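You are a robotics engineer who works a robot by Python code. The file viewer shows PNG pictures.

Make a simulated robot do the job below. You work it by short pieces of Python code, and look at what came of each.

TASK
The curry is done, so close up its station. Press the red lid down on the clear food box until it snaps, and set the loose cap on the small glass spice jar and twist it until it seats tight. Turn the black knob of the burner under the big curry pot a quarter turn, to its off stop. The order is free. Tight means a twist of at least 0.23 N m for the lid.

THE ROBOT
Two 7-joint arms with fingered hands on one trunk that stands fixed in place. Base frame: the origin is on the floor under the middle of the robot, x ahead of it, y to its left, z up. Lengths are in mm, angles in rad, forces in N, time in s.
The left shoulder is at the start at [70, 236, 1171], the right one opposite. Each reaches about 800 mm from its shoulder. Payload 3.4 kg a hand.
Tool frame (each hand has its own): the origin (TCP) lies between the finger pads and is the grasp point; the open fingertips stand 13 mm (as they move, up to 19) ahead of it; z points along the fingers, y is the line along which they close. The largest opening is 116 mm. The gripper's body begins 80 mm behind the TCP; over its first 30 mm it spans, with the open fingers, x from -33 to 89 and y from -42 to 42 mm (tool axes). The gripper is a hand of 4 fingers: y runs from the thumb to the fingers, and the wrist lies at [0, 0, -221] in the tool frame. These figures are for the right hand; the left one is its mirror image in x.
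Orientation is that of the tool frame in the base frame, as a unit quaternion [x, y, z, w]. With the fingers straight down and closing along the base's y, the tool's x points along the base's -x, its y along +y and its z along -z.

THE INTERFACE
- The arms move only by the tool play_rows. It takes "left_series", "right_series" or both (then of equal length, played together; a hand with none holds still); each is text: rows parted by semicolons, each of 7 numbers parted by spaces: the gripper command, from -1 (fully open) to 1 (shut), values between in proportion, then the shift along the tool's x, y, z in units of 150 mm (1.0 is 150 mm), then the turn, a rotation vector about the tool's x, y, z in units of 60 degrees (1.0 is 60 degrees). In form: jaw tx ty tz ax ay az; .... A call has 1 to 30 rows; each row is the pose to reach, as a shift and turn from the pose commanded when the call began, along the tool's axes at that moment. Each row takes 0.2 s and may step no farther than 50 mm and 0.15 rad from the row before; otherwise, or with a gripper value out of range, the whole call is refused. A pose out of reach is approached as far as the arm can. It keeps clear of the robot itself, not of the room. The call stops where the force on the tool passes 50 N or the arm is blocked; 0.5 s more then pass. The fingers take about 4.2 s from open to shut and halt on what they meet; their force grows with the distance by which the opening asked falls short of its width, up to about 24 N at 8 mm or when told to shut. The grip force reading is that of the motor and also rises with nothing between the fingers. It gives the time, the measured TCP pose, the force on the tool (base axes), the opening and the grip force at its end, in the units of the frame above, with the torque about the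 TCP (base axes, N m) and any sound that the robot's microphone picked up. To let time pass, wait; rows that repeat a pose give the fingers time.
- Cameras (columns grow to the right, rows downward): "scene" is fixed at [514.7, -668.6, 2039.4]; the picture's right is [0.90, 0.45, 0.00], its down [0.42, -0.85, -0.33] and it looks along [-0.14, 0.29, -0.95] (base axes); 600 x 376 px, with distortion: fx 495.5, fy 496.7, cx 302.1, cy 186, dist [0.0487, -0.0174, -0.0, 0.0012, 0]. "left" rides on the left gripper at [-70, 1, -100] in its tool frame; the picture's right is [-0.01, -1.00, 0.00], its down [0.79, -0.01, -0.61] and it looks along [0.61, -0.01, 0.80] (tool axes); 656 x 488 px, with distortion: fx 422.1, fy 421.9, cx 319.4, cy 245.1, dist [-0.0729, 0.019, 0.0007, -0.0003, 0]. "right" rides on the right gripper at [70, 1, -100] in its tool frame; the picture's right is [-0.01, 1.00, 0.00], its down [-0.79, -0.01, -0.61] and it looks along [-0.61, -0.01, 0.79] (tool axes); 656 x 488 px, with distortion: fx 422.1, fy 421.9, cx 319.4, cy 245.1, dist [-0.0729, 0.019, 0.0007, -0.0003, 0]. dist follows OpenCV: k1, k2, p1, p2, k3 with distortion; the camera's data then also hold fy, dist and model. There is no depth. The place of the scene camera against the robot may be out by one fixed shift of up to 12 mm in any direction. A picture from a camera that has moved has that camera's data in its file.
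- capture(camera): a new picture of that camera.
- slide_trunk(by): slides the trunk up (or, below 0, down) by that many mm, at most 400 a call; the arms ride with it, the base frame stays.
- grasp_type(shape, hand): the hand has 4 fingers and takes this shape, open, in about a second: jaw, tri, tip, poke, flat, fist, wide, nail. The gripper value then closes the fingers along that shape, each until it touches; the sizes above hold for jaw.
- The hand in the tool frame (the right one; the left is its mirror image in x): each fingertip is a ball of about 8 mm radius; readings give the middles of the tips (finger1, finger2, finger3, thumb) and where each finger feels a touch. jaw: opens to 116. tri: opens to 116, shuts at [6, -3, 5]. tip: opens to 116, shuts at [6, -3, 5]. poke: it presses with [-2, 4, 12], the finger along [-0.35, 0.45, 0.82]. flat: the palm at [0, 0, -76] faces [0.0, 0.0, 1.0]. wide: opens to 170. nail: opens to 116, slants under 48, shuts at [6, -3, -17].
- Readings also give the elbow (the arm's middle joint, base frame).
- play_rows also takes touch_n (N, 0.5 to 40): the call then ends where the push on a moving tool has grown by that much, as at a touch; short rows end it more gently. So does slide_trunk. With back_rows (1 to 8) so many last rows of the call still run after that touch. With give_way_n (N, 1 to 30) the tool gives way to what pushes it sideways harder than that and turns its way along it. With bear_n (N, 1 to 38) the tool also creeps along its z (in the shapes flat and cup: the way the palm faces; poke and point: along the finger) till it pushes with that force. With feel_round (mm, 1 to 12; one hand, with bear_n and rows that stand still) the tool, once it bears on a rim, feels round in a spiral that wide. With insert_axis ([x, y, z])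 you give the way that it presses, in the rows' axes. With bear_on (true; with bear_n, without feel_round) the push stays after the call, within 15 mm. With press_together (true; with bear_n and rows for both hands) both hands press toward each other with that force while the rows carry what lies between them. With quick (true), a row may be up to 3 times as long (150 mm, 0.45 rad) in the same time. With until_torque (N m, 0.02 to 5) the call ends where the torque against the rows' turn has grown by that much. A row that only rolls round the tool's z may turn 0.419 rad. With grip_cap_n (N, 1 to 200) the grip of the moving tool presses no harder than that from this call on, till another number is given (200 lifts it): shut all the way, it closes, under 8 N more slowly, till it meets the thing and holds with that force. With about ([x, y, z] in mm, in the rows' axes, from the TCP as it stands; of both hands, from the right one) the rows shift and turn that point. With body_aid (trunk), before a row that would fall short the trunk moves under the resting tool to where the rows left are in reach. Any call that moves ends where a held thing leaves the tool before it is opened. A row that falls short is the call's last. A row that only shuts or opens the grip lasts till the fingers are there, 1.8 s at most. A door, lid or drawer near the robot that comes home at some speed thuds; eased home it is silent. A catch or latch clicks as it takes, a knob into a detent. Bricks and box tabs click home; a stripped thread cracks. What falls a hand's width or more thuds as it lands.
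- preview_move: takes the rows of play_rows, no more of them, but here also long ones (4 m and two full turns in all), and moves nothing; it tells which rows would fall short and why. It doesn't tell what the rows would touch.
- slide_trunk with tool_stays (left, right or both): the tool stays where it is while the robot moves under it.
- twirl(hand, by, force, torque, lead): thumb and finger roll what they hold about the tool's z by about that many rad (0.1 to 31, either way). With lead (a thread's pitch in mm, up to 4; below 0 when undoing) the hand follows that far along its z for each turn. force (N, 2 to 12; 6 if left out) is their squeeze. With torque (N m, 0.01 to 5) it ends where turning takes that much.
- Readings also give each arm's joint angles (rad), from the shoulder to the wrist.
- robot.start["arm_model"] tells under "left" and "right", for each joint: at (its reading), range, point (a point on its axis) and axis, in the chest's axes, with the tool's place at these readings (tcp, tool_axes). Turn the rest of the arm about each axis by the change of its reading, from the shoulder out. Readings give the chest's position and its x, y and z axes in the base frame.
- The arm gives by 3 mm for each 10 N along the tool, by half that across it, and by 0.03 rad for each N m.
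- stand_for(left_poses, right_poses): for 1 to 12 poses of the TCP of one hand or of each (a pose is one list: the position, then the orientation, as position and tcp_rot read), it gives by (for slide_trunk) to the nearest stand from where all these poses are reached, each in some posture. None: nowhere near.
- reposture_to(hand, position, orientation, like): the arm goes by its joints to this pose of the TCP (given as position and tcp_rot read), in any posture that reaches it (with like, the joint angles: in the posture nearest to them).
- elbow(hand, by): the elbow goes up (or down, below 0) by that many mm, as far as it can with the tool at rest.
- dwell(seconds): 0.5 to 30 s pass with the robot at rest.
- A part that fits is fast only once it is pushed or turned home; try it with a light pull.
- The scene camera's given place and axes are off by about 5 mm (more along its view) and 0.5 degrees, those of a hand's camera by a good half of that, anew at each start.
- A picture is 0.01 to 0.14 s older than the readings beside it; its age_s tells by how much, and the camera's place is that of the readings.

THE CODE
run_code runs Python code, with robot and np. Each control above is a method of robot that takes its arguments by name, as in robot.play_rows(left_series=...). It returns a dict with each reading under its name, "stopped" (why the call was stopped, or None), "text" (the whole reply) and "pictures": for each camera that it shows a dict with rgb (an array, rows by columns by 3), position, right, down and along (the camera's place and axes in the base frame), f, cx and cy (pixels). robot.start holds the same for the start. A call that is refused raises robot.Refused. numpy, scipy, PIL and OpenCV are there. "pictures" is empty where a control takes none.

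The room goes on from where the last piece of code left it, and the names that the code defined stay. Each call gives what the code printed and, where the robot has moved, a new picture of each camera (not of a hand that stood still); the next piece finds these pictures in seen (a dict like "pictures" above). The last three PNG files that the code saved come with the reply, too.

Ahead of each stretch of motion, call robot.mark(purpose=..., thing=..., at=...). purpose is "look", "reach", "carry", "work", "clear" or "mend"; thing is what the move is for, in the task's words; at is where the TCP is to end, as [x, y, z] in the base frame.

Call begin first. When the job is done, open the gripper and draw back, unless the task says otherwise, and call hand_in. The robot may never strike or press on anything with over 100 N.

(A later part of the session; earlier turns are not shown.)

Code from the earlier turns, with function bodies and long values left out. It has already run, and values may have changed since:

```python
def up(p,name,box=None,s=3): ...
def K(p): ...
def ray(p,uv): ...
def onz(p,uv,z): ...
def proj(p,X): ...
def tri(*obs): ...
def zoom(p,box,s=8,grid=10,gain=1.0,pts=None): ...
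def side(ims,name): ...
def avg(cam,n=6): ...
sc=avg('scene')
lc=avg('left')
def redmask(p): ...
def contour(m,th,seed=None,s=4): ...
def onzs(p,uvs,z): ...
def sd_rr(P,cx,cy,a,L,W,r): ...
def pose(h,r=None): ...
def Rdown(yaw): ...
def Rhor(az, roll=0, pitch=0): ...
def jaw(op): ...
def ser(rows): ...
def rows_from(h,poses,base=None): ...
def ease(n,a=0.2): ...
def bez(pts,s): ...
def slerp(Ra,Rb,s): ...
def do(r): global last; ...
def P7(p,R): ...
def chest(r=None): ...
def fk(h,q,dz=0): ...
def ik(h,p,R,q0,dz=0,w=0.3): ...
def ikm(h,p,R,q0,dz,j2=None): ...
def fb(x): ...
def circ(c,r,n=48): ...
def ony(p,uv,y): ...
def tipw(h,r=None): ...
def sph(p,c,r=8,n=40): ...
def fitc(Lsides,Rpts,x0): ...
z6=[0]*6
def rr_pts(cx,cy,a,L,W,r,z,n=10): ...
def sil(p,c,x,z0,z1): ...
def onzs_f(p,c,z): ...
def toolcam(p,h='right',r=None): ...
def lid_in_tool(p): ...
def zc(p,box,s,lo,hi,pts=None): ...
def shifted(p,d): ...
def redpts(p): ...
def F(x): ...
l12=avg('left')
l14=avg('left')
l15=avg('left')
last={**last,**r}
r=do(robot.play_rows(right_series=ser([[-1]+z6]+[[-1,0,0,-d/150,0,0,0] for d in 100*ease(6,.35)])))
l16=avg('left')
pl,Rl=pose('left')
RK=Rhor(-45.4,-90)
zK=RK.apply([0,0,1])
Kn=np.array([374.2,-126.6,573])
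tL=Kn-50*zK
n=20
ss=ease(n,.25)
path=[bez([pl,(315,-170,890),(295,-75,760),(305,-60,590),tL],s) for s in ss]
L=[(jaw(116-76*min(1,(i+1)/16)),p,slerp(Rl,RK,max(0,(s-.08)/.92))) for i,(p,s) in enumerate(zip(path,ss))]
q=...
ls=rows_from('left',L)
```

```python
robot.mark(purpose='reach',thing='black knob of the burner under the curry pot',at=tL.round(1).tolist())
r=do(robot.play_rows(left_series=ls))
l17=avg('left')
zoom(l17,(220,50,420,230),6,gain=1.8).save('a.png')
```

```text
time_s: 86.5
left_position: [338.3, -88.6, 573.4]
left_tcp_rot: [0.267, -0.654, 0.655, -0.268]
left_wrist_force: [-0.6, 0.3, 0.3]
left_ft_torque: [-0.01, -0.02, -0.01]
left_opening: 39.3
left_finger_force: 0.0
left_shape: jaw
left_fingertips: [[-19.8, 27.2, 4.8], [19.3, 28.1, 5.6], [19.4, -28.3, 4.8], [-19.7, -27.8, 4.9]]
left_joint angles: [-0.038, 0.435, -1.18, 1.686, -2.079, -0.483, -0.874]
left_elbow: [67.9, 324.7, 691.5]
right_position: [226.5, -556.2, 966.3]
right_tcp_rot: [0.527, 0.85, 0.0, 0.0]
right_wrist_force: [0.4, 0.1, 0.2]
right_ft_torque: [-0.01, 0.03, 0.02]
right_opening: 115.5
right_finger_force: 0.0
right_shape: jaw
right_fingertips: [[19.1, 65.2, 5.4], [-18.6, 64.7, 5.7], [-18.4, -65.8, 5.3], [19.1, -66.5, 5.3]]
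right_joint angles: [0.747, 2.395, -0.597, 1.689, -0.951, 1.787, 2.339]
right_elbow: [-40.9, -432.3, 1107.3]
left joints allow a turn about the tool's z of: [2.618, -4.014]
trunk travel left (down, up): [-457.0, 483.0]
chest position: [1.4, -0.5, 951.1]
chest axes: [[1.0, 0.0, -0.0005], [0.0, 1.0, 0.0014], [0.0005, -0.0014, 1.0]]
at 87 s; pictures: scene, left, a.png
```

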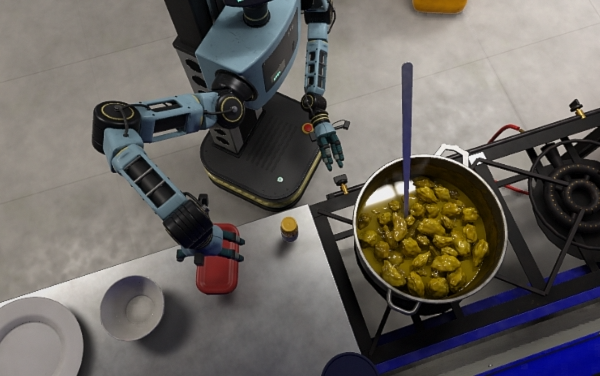

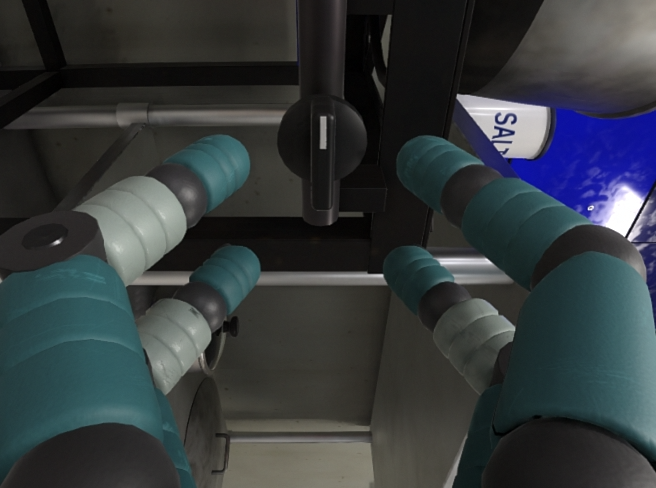

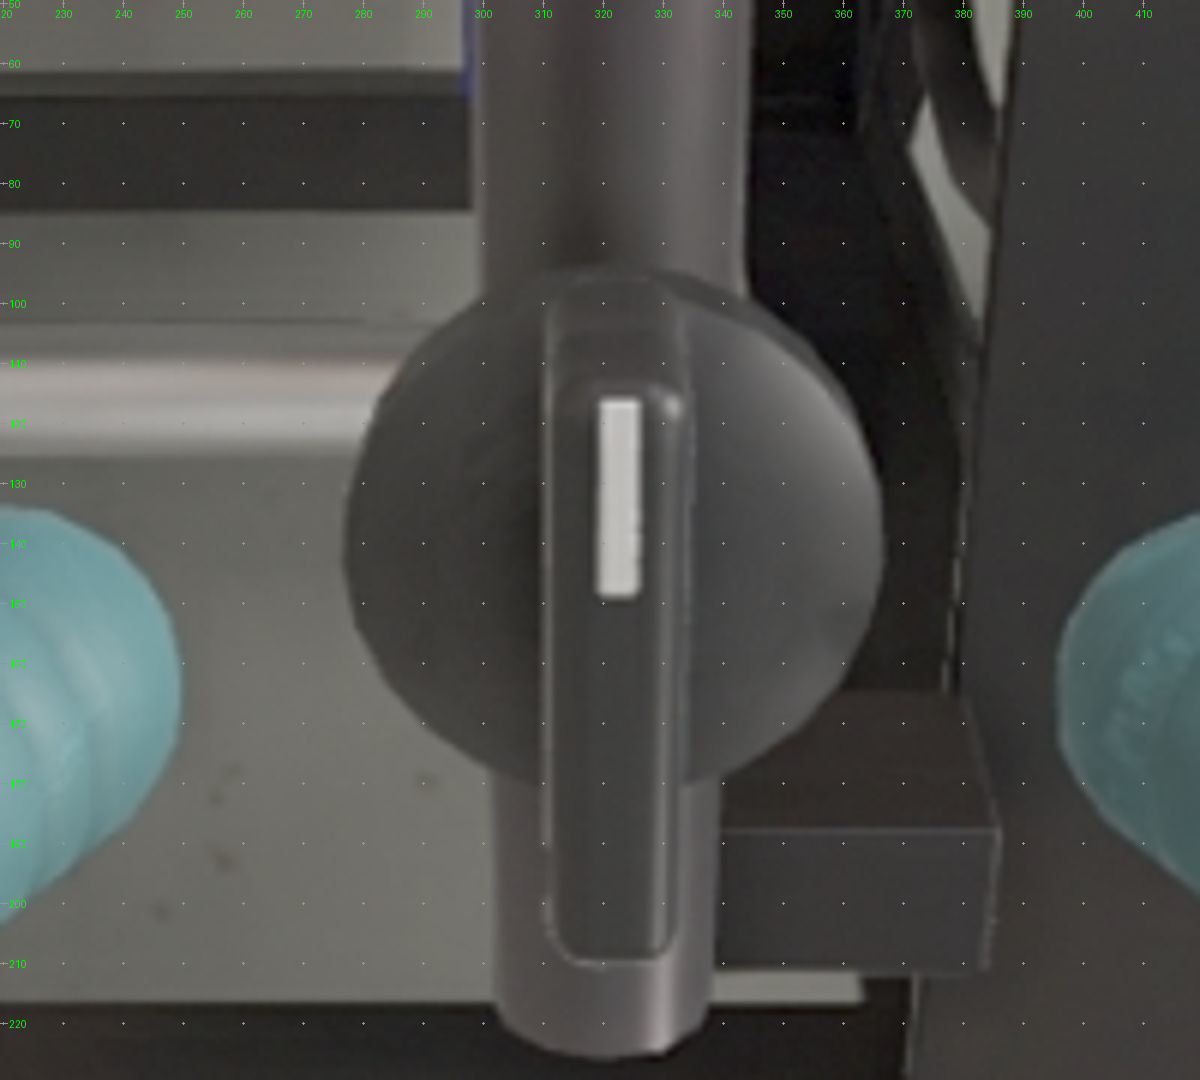

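```python
A=tri((l17,(322.7,114.5)),(lc,(351.8,46.8)));B=tri((l17,(321.5,210.5)),(lc,(367.3,64.3)))
print(A,B)
for X in (A[0],B[0]):
    pass
o,d=ray(l17,(322.7,114.5));A1=o+d*((A[0]-o)@d);o,d=ray(l17,(321.5,210.5));B1=o+d*((B[0]-o)@d)
pl,Rl=pose('left')
print(Rl.inv().apply(A1-pl),Rl.inv().apply(B1-pl))
q=toolcam(l17,'left')
for z in (42,45,48,51): print(z,onzs_f(q,[(322.7,114.5),(321.5,210.5),(310,160),(334.3,160)],z).round(1).tolist(),onzs_f(q,[(276.5,140),(367,140)],z+21).round(1).tolist())
print('tips',onzs_f(q,[(250,163),(395.5,163),(261,268),(383,268)],5).round(1).tolist(),onzs_f(q,[(222,133.7),(425,134.5)],5).round(1).tolist())
s17=avg('scene');Sx=shifted(s17,np.array([-7.7,3.3,0]))
zoom(s17,(305,130,365,205),12,gain=1.5,pts=np.vstack([sph(Sx,c) for c in tipw('left')]+[proj(Sx,[A1,B1])])).save('a.png')
```

```text
(array([ 384.6, -111.6,  574.4]), [2.4, 2.4]) (array([ 356.2, -138.8,  574.2]), [3.0, 3.0])
[-14.71675989  -1.45545432  48.03826312] [24.7809081  -1.48767871 46.83265779]
42 [[-16.9, -1.4, 42.0], [21.7, -1.4, 42.0], [0.1, 3.0, 42.0], [-0.0, -5.8, 42.0]] [[1.5, 16.9, 63.0], [1.1, -19.7, 63.0]]
45 [[-15.8, -1.4, 45.0], [23.6, -1.5, 45.0], [1.5, 3.0, 45.0], [1.4, -5.9, 45.0]] [[2.7, 17.3, 66.0], [2.4, -20.0, 66.0]]
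48 [[-14.7, -1.5, 48.0], [25.5, -1.5, 48.0], [3.0, 3.1, 48.0], [2.9, -6.1, 48.0]] [[4.0, 17.6, 69.0], [3.6, -20.4, 69.0]]
51 [[-13.6, -1.5, 51.0], [27.4, -1.5, 51.0], [4.4, 3.2, 51.0], [4.3, -6.2, 51.0]] [[5.3, 17.9, 72.0], [4.9, -20.8, 72.0]]
tips [[-16.8, 18.3, 5.0], [-17.2, -20.7, 5.0], [20.0, 18.0, 5.0], [19.7, -21.0, 5.0]] [[-25.1, 24.8, 5.0], [-25.4, -27.4, 5.0]]
at 87 s; pictures: a.png
```

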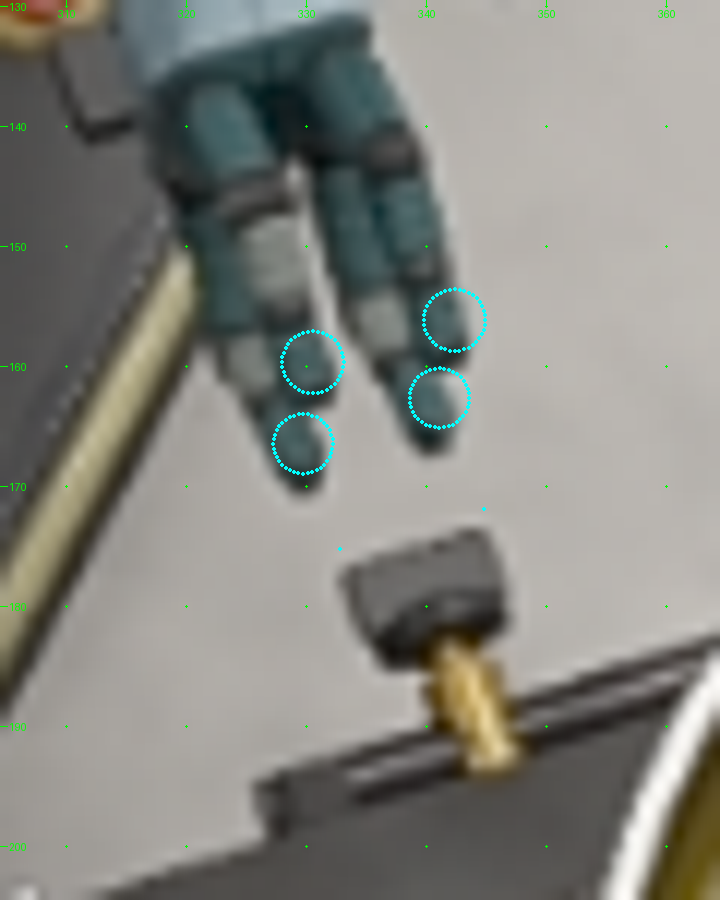

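```python
ss=ease(6,.35)
rows=[[jaw(39-17*s),3.7*min(1,1.6*s)/150,-0.1*s/150,51*s/150,0,0,0] for s in ss]
rows+=[rows[-1],[1]+rows[-1][1:]]
tL=pl+Rl.apply([3.7,-.1,51])
robot.mark(purpose='reach',thing='black knob of the burner under the curry pot',at=tL.round(1).tolist())
r=do(robot.play_rows(left_series=ser(rows)))
l18=avg('left')
zoom(l18,(200,100,450,320),5,gain=1.8).save('a.png')
```

```text
time_s: 89.8
left_position: [371.7, -130.4, 572.9]
left_tcp_rot: [0.267, -0.654, 0.655, -0.269]
left_wrist_force: [1.5, -1.7, 2.3]
left_mean force: [0.23, -0.18, 0.82]
left_ft_torque: [0.05, -0.02, -0.07]
left_opening: 6.9
left_finger_force: 24.1
left_shape: jaw
left_fingertips: [[-19.3, 7.2, 3.7], [19.9, 7.0, 4.4], [19.4, -10.9, 3.6], [-19.5, -11.6, 4.7]]
left_touch: [[-18.8, 3.3, 4.1], [19.2, 3.2, 4.6], [18.6, -6.2, 3.9], [-18.6, -5.8, 3.3]]
left_joint angles: [0.047, 0.279, -1.171, 1.536, -2.059, -0.438, -0.881]
left_elbow: [93.9, 283.1, 682.1]
right_position: [226.6, -556.2, 966.3]
right_tcp_rot: [0.527, 0.85, 0.0, 0.0]
right_wrist_force: [0.5, 0.2, 0.7]
right_mean force: [0.1, 0.19, -0.03]
right_ft_torque: [0.01, -0.01, -0.01]
right_opening: 115.5
right_finger_force: 0.2
right_shape: jaw
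right_fingertips: [[19.1, 65.2, 5.4], [-18.6, 64.7, 5.7], [-18.4, -65.8, 5.3], [19.1, -66.5, 5.3]]
right_joint angles: [0.747, 2.395, -0.595, 1.691, -0.949, 1.787, 2.339]
right_elbow: [-40.9, -432.3, 1107.3]
left joints allow a turn about the tool's z of: [2.618, -4.014]
trunk travel left (down, up): [-457.0, 483.0]
chest position: [1.5, -0.7, 951.1]
chest axes: [[1.0, 0.0, -0.0006], [0.0, 1.0, 0.0016], [0.0006, -0.0016, 1.0]]
at 90 s; pictures: scene, left, a.png
```

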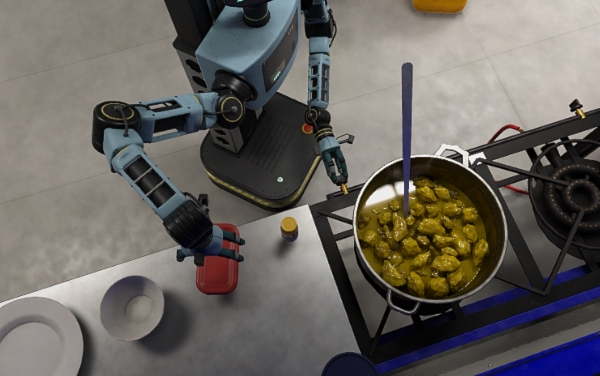

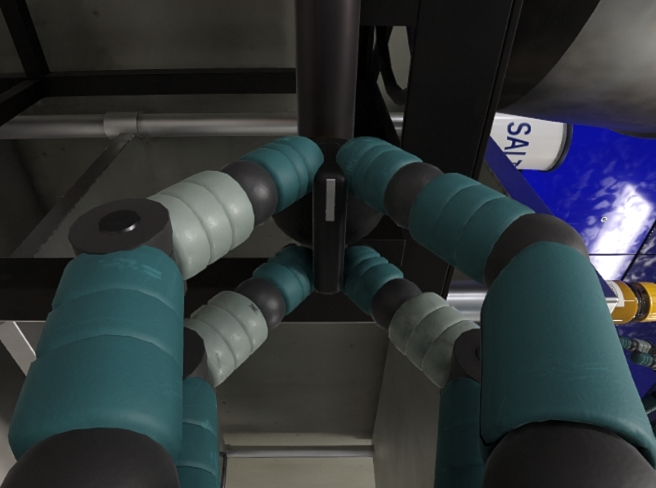

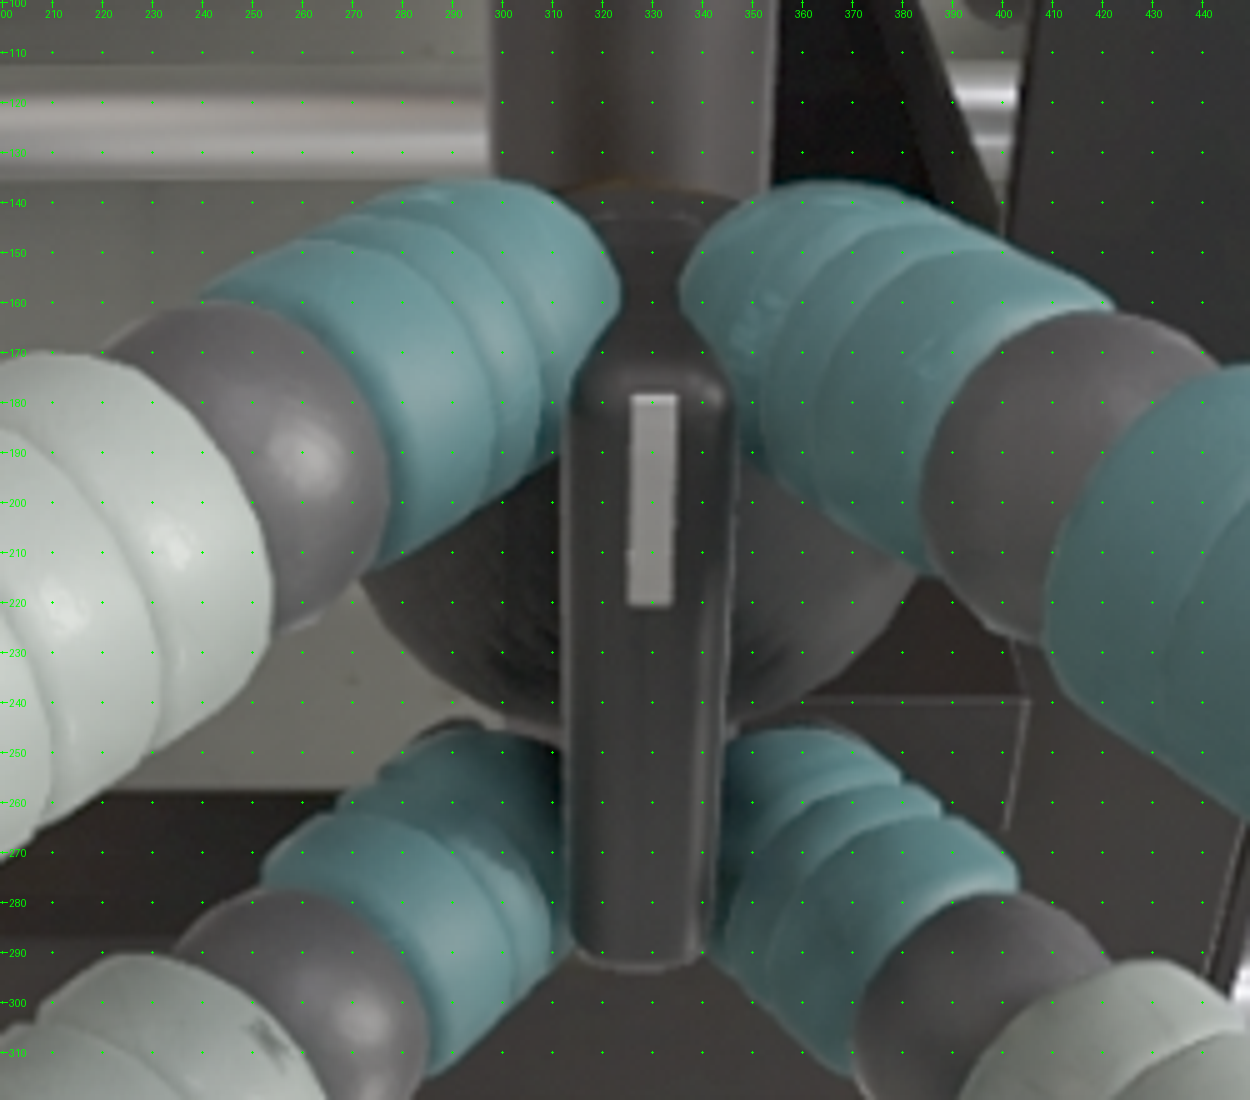

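```python
angs=np.r_[0.04,0.11,0.21,np.arange(0.34,1.39,0.13),1.46,1.52,np.arange(1.56,1.75,0.03)]
robot.mark(purpose='work',thing='black knob of the burner under the curry pot',at=[372,-130,574])
r=do(robot.play_rows(left_series=ser([[1,0,0,0,0,0,a/(np.pi/3)] for a in angs]),until_torque=0.5,about=[0,-1.5,0]))
p,R=pose('left');print(np.degrees((RK.inv()*R).as_rotvec()),len(angs))
```

```text
time_s: 94.6
left_position: [373.4, -128.4, 575.3]
left_tcp_rot: [0.304, 0.64, -0.24, 0.663]
left_wrist_force: [1.4, -1.0, 2.4]
left_ft_torque: [-0.22, 0.26, -0.02]
left_opening: 6.6
left_finger_force: 23.8
left_shape: jaw
left_fingertips: [[-19.1, 8.6, 4.5], [19.3, 6.8, 3.9], [19.3, -12.7, 4.9], [-18.5, -9.6, 2.8]]
left_touch: [[-19.2, 3.8, 4.4], [17.8, 1.4, 4.1], [19.5, -7.2, 5.9], [-19.4, -6.0, 3.3]]
left_joint angles: [-0.105, 0.204, -0.974, 1.557, -2.436, -0.304, -2.32]
left_elbow: [57.9, 269.0, 675.4]
right_position: [226.5, -556.1, 966.4]
right_tcp_rot: [0.527, 0.85, 0.0, 0.0]
right_wrist_force: [-0.4, -0.8, 0.1]
right_ft_torque: [0.02, 0.04, 0.01]
right_opening: 115.5
right_finger_force: 0.1
right_shape: jaw
right_fingertips: [[19.1, 65.2, 5.4], [-18.6, 64.7, 5.7], [-18.4, -65.8, 5.3], [19.1, -66.5, 5.3]]
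right_joint angles: [0.745, 2.395, -0.593, 1.689, -0.949, 1.789, 2.339]
right_elbow: [-40.9, -432.3, 1107.3]
left joints allow a turn about the tool's z of: [0.873, -5.585]
trunk travel left (down, up): [-457.0, 483.0]
chest position: [1.4, -0.8, 950.6]
chest axes: [[1.0, 0.0001, -0.0005], [-0.0001, 1.0, 0.0016], [0.0005, -0.0016, 1.0]]
stopped in row 20 (left hand): the torque grew by the amount asked; the commanded pose is now the measured one
[-0.28747161  0.16164616 95.50746683] 21
at 95 s; pictures: scene, left
```

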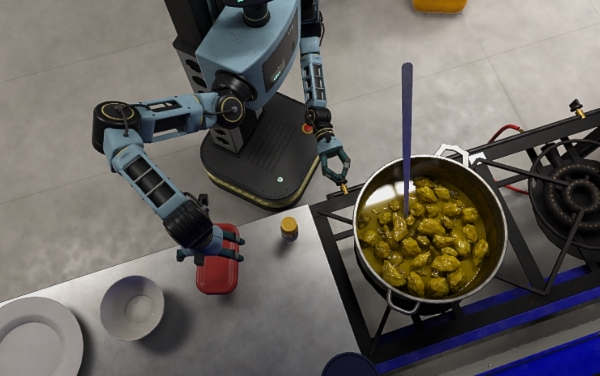

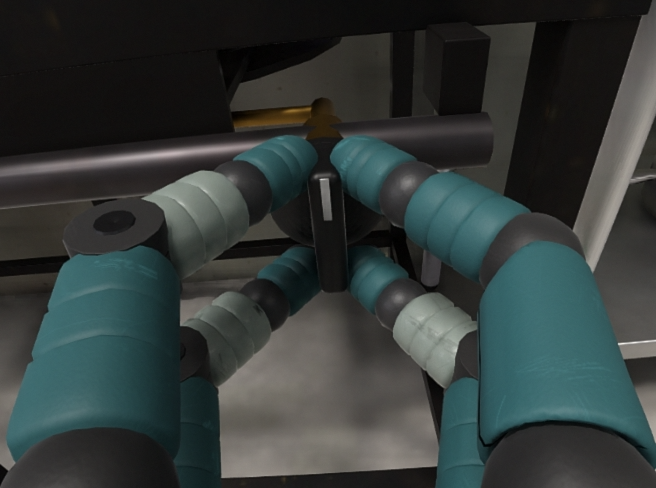

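```python
pl,Rl=pose('left');tL=pl+Rl.apply([0,0,-80])
rows=[[jaw(30)]+z6]+[[jaw(30+35*s),0,0,-80*s/150,0,0,0] for s in ease(7,.35)]
pv=robot.preview_move(left_series=ser(rows))['text'];print(pv)
if 'fall short' not in pv:
    robot.mark(purpose='clear',thing='black knob',at=tL.round(1).tolist())
    r=do(robot.play_rows(left_series=ser(rows)))
    l19,s19=avg('left'),avg('scene')
    zoom(l19,(200,20,450,220),5,gain=1.8).save('a.png')
    side([zoom(sc,(0,0,600,376),1.6,grid=0),zoom(s19,(0,0,600,376),1.6,grid=0)],'b.png')
    side([zoom(s19,(320,165,370,215),10,gain=1.5),zoom(s19,(550,90,600,140),10,gain=1.5),zoom(s19,(180,200,320,310),5,gain=1.3)],'c.png')
```

```text
every row is in reach
left fingertips at the last pose, as now bent (base frame): [[326.0, -70.0, 595.0], [327.0, -70.0, 557.0], [314.0, -84.0, 555.0], [312.0, -83.0, 593.0]]
time_s: 98.4
left_position: [317.8, -73.7, 574.9]
left_tcp_rot: [0.307, 0.638, -0.237, 0.665]
left_wrist_force: [-1.0, 0.5, 0.4]
left_ft_torque: [0.0, -0.02, 0.01]
left_opening: 64.4
left_finger_force: 0.0
left_shape: jaw
left_fingertips: [[-19.3, 39.6, 3.6], [19.3, 40.0, 3.9], [19.0, -40.1, 5.0], [-19.2, -40.3, 5.7]]
left_joint angles: [-0.257, 0.424, -0.979, 1.752, -2.447, -0.389, -2.321]
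left_elbow: [19.3, 326.9, 693.2]
right_position: [226.4, -556.2, 966.4]
right_tcp_rot: [0.527, 0.85, 0.0, 0.0]
right_wrist_force: [0.5, -0.7, -0.2]
right_ft_torque: [-0.02, 0.02, 0.0]
right_opening: 115.5
right_finger_force: 0.0
right_shape: jaw
right_fingertips: [[19.1, 65.2, 5.4], [-18.6, 64.7, 5.7], [-18.4, -65.8, 5.3], [19.1, -66.5, 5.3]]
right_joint angles: [0.745, 2.395, -0.595, 1.689, -0.949, 1.789, 2.339]
right_elbow: [-40.9, -432.3, 1107.3]
left joints allow a turn about the tool's z of: [0.873, -5.585]
trunk travel left (down, up): [-457.0, 483.0]
chest position: [1.2, -0.5, 950.6]
chest axes: [[1.0, 0.0, -0.0004], [0.0, 1.0, 0.0013], [0.0004, -0.0013, 1.0]]
at 98 s; pictures: scene, left, a.png, b.png, c.png
```

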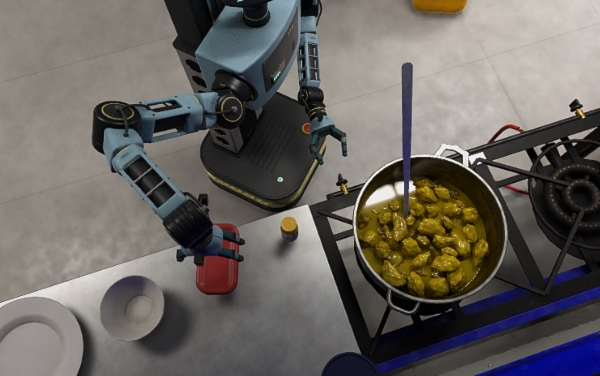

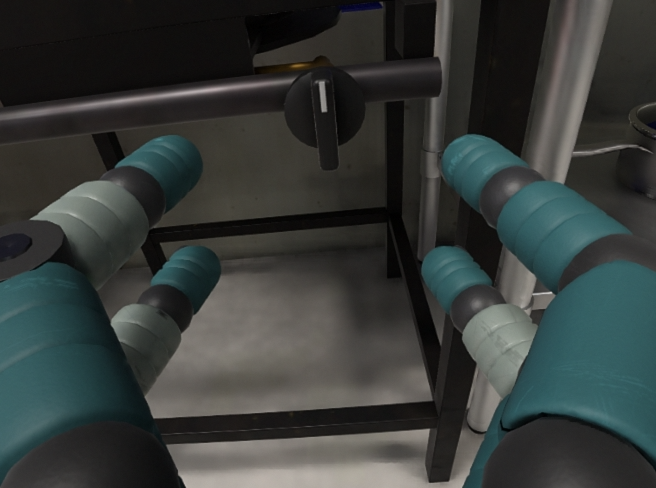

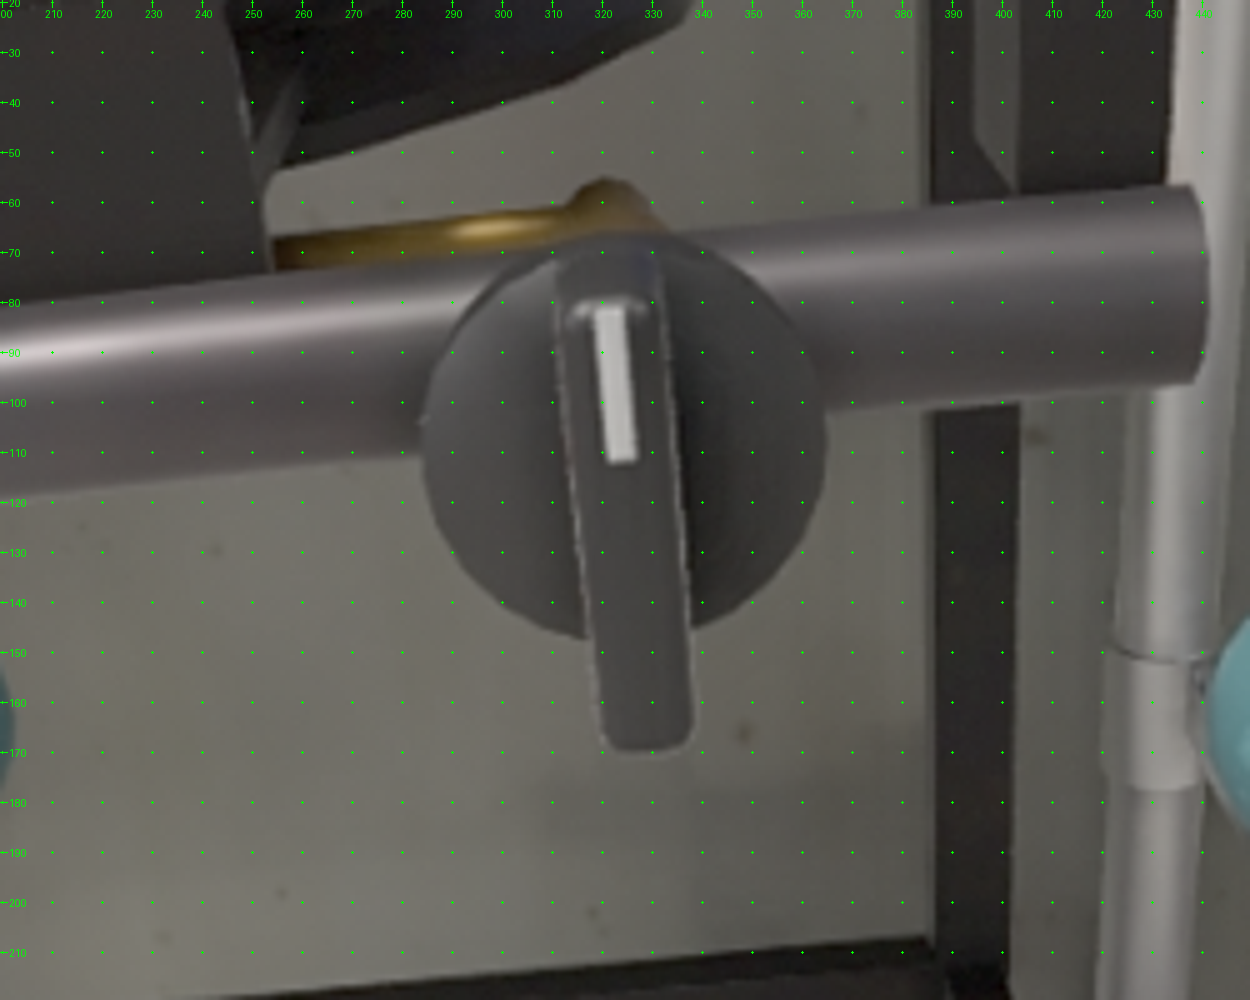

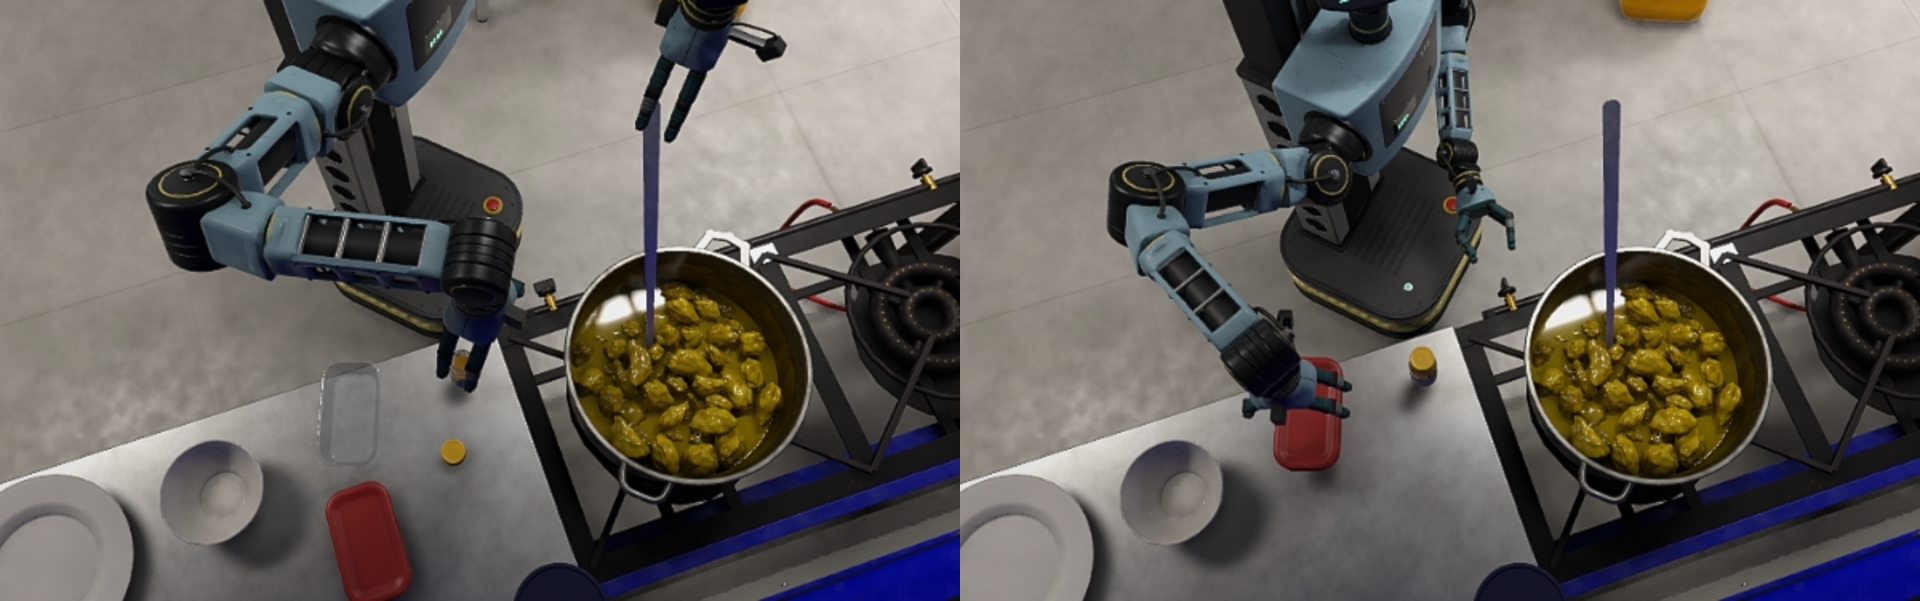

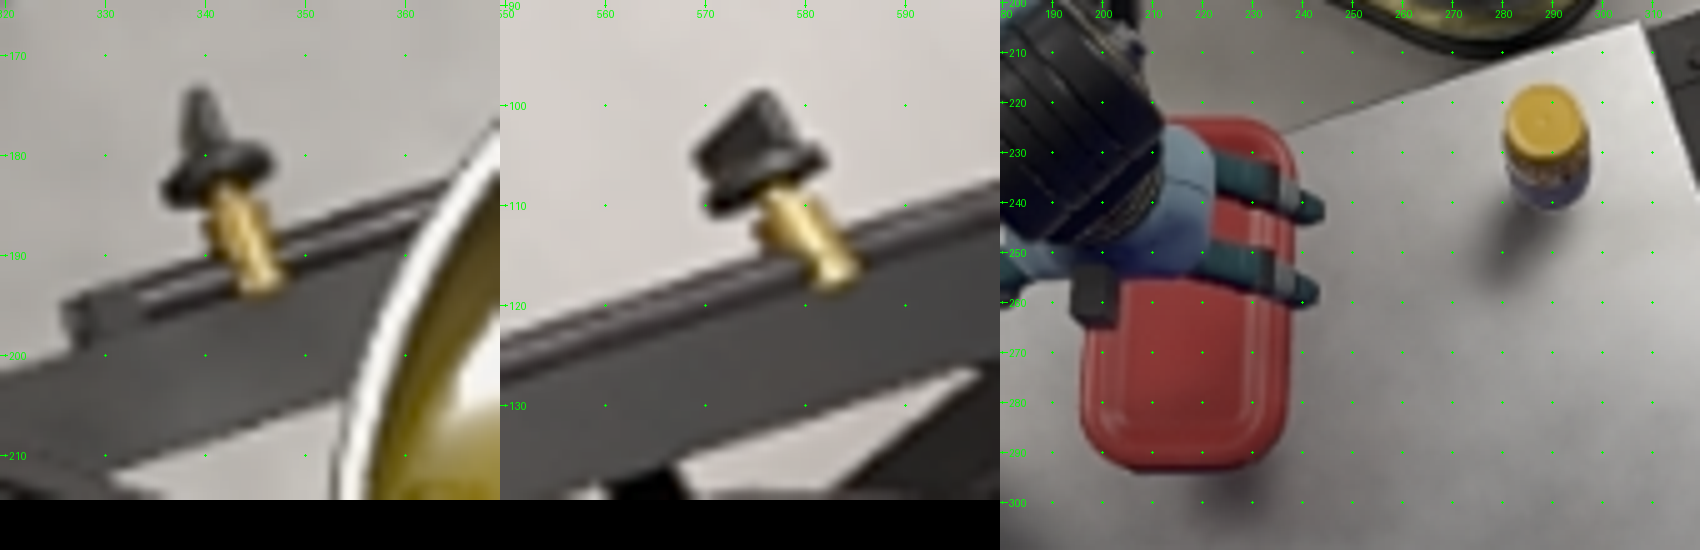

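Request:
hand_in()

```text
Handed in.
```

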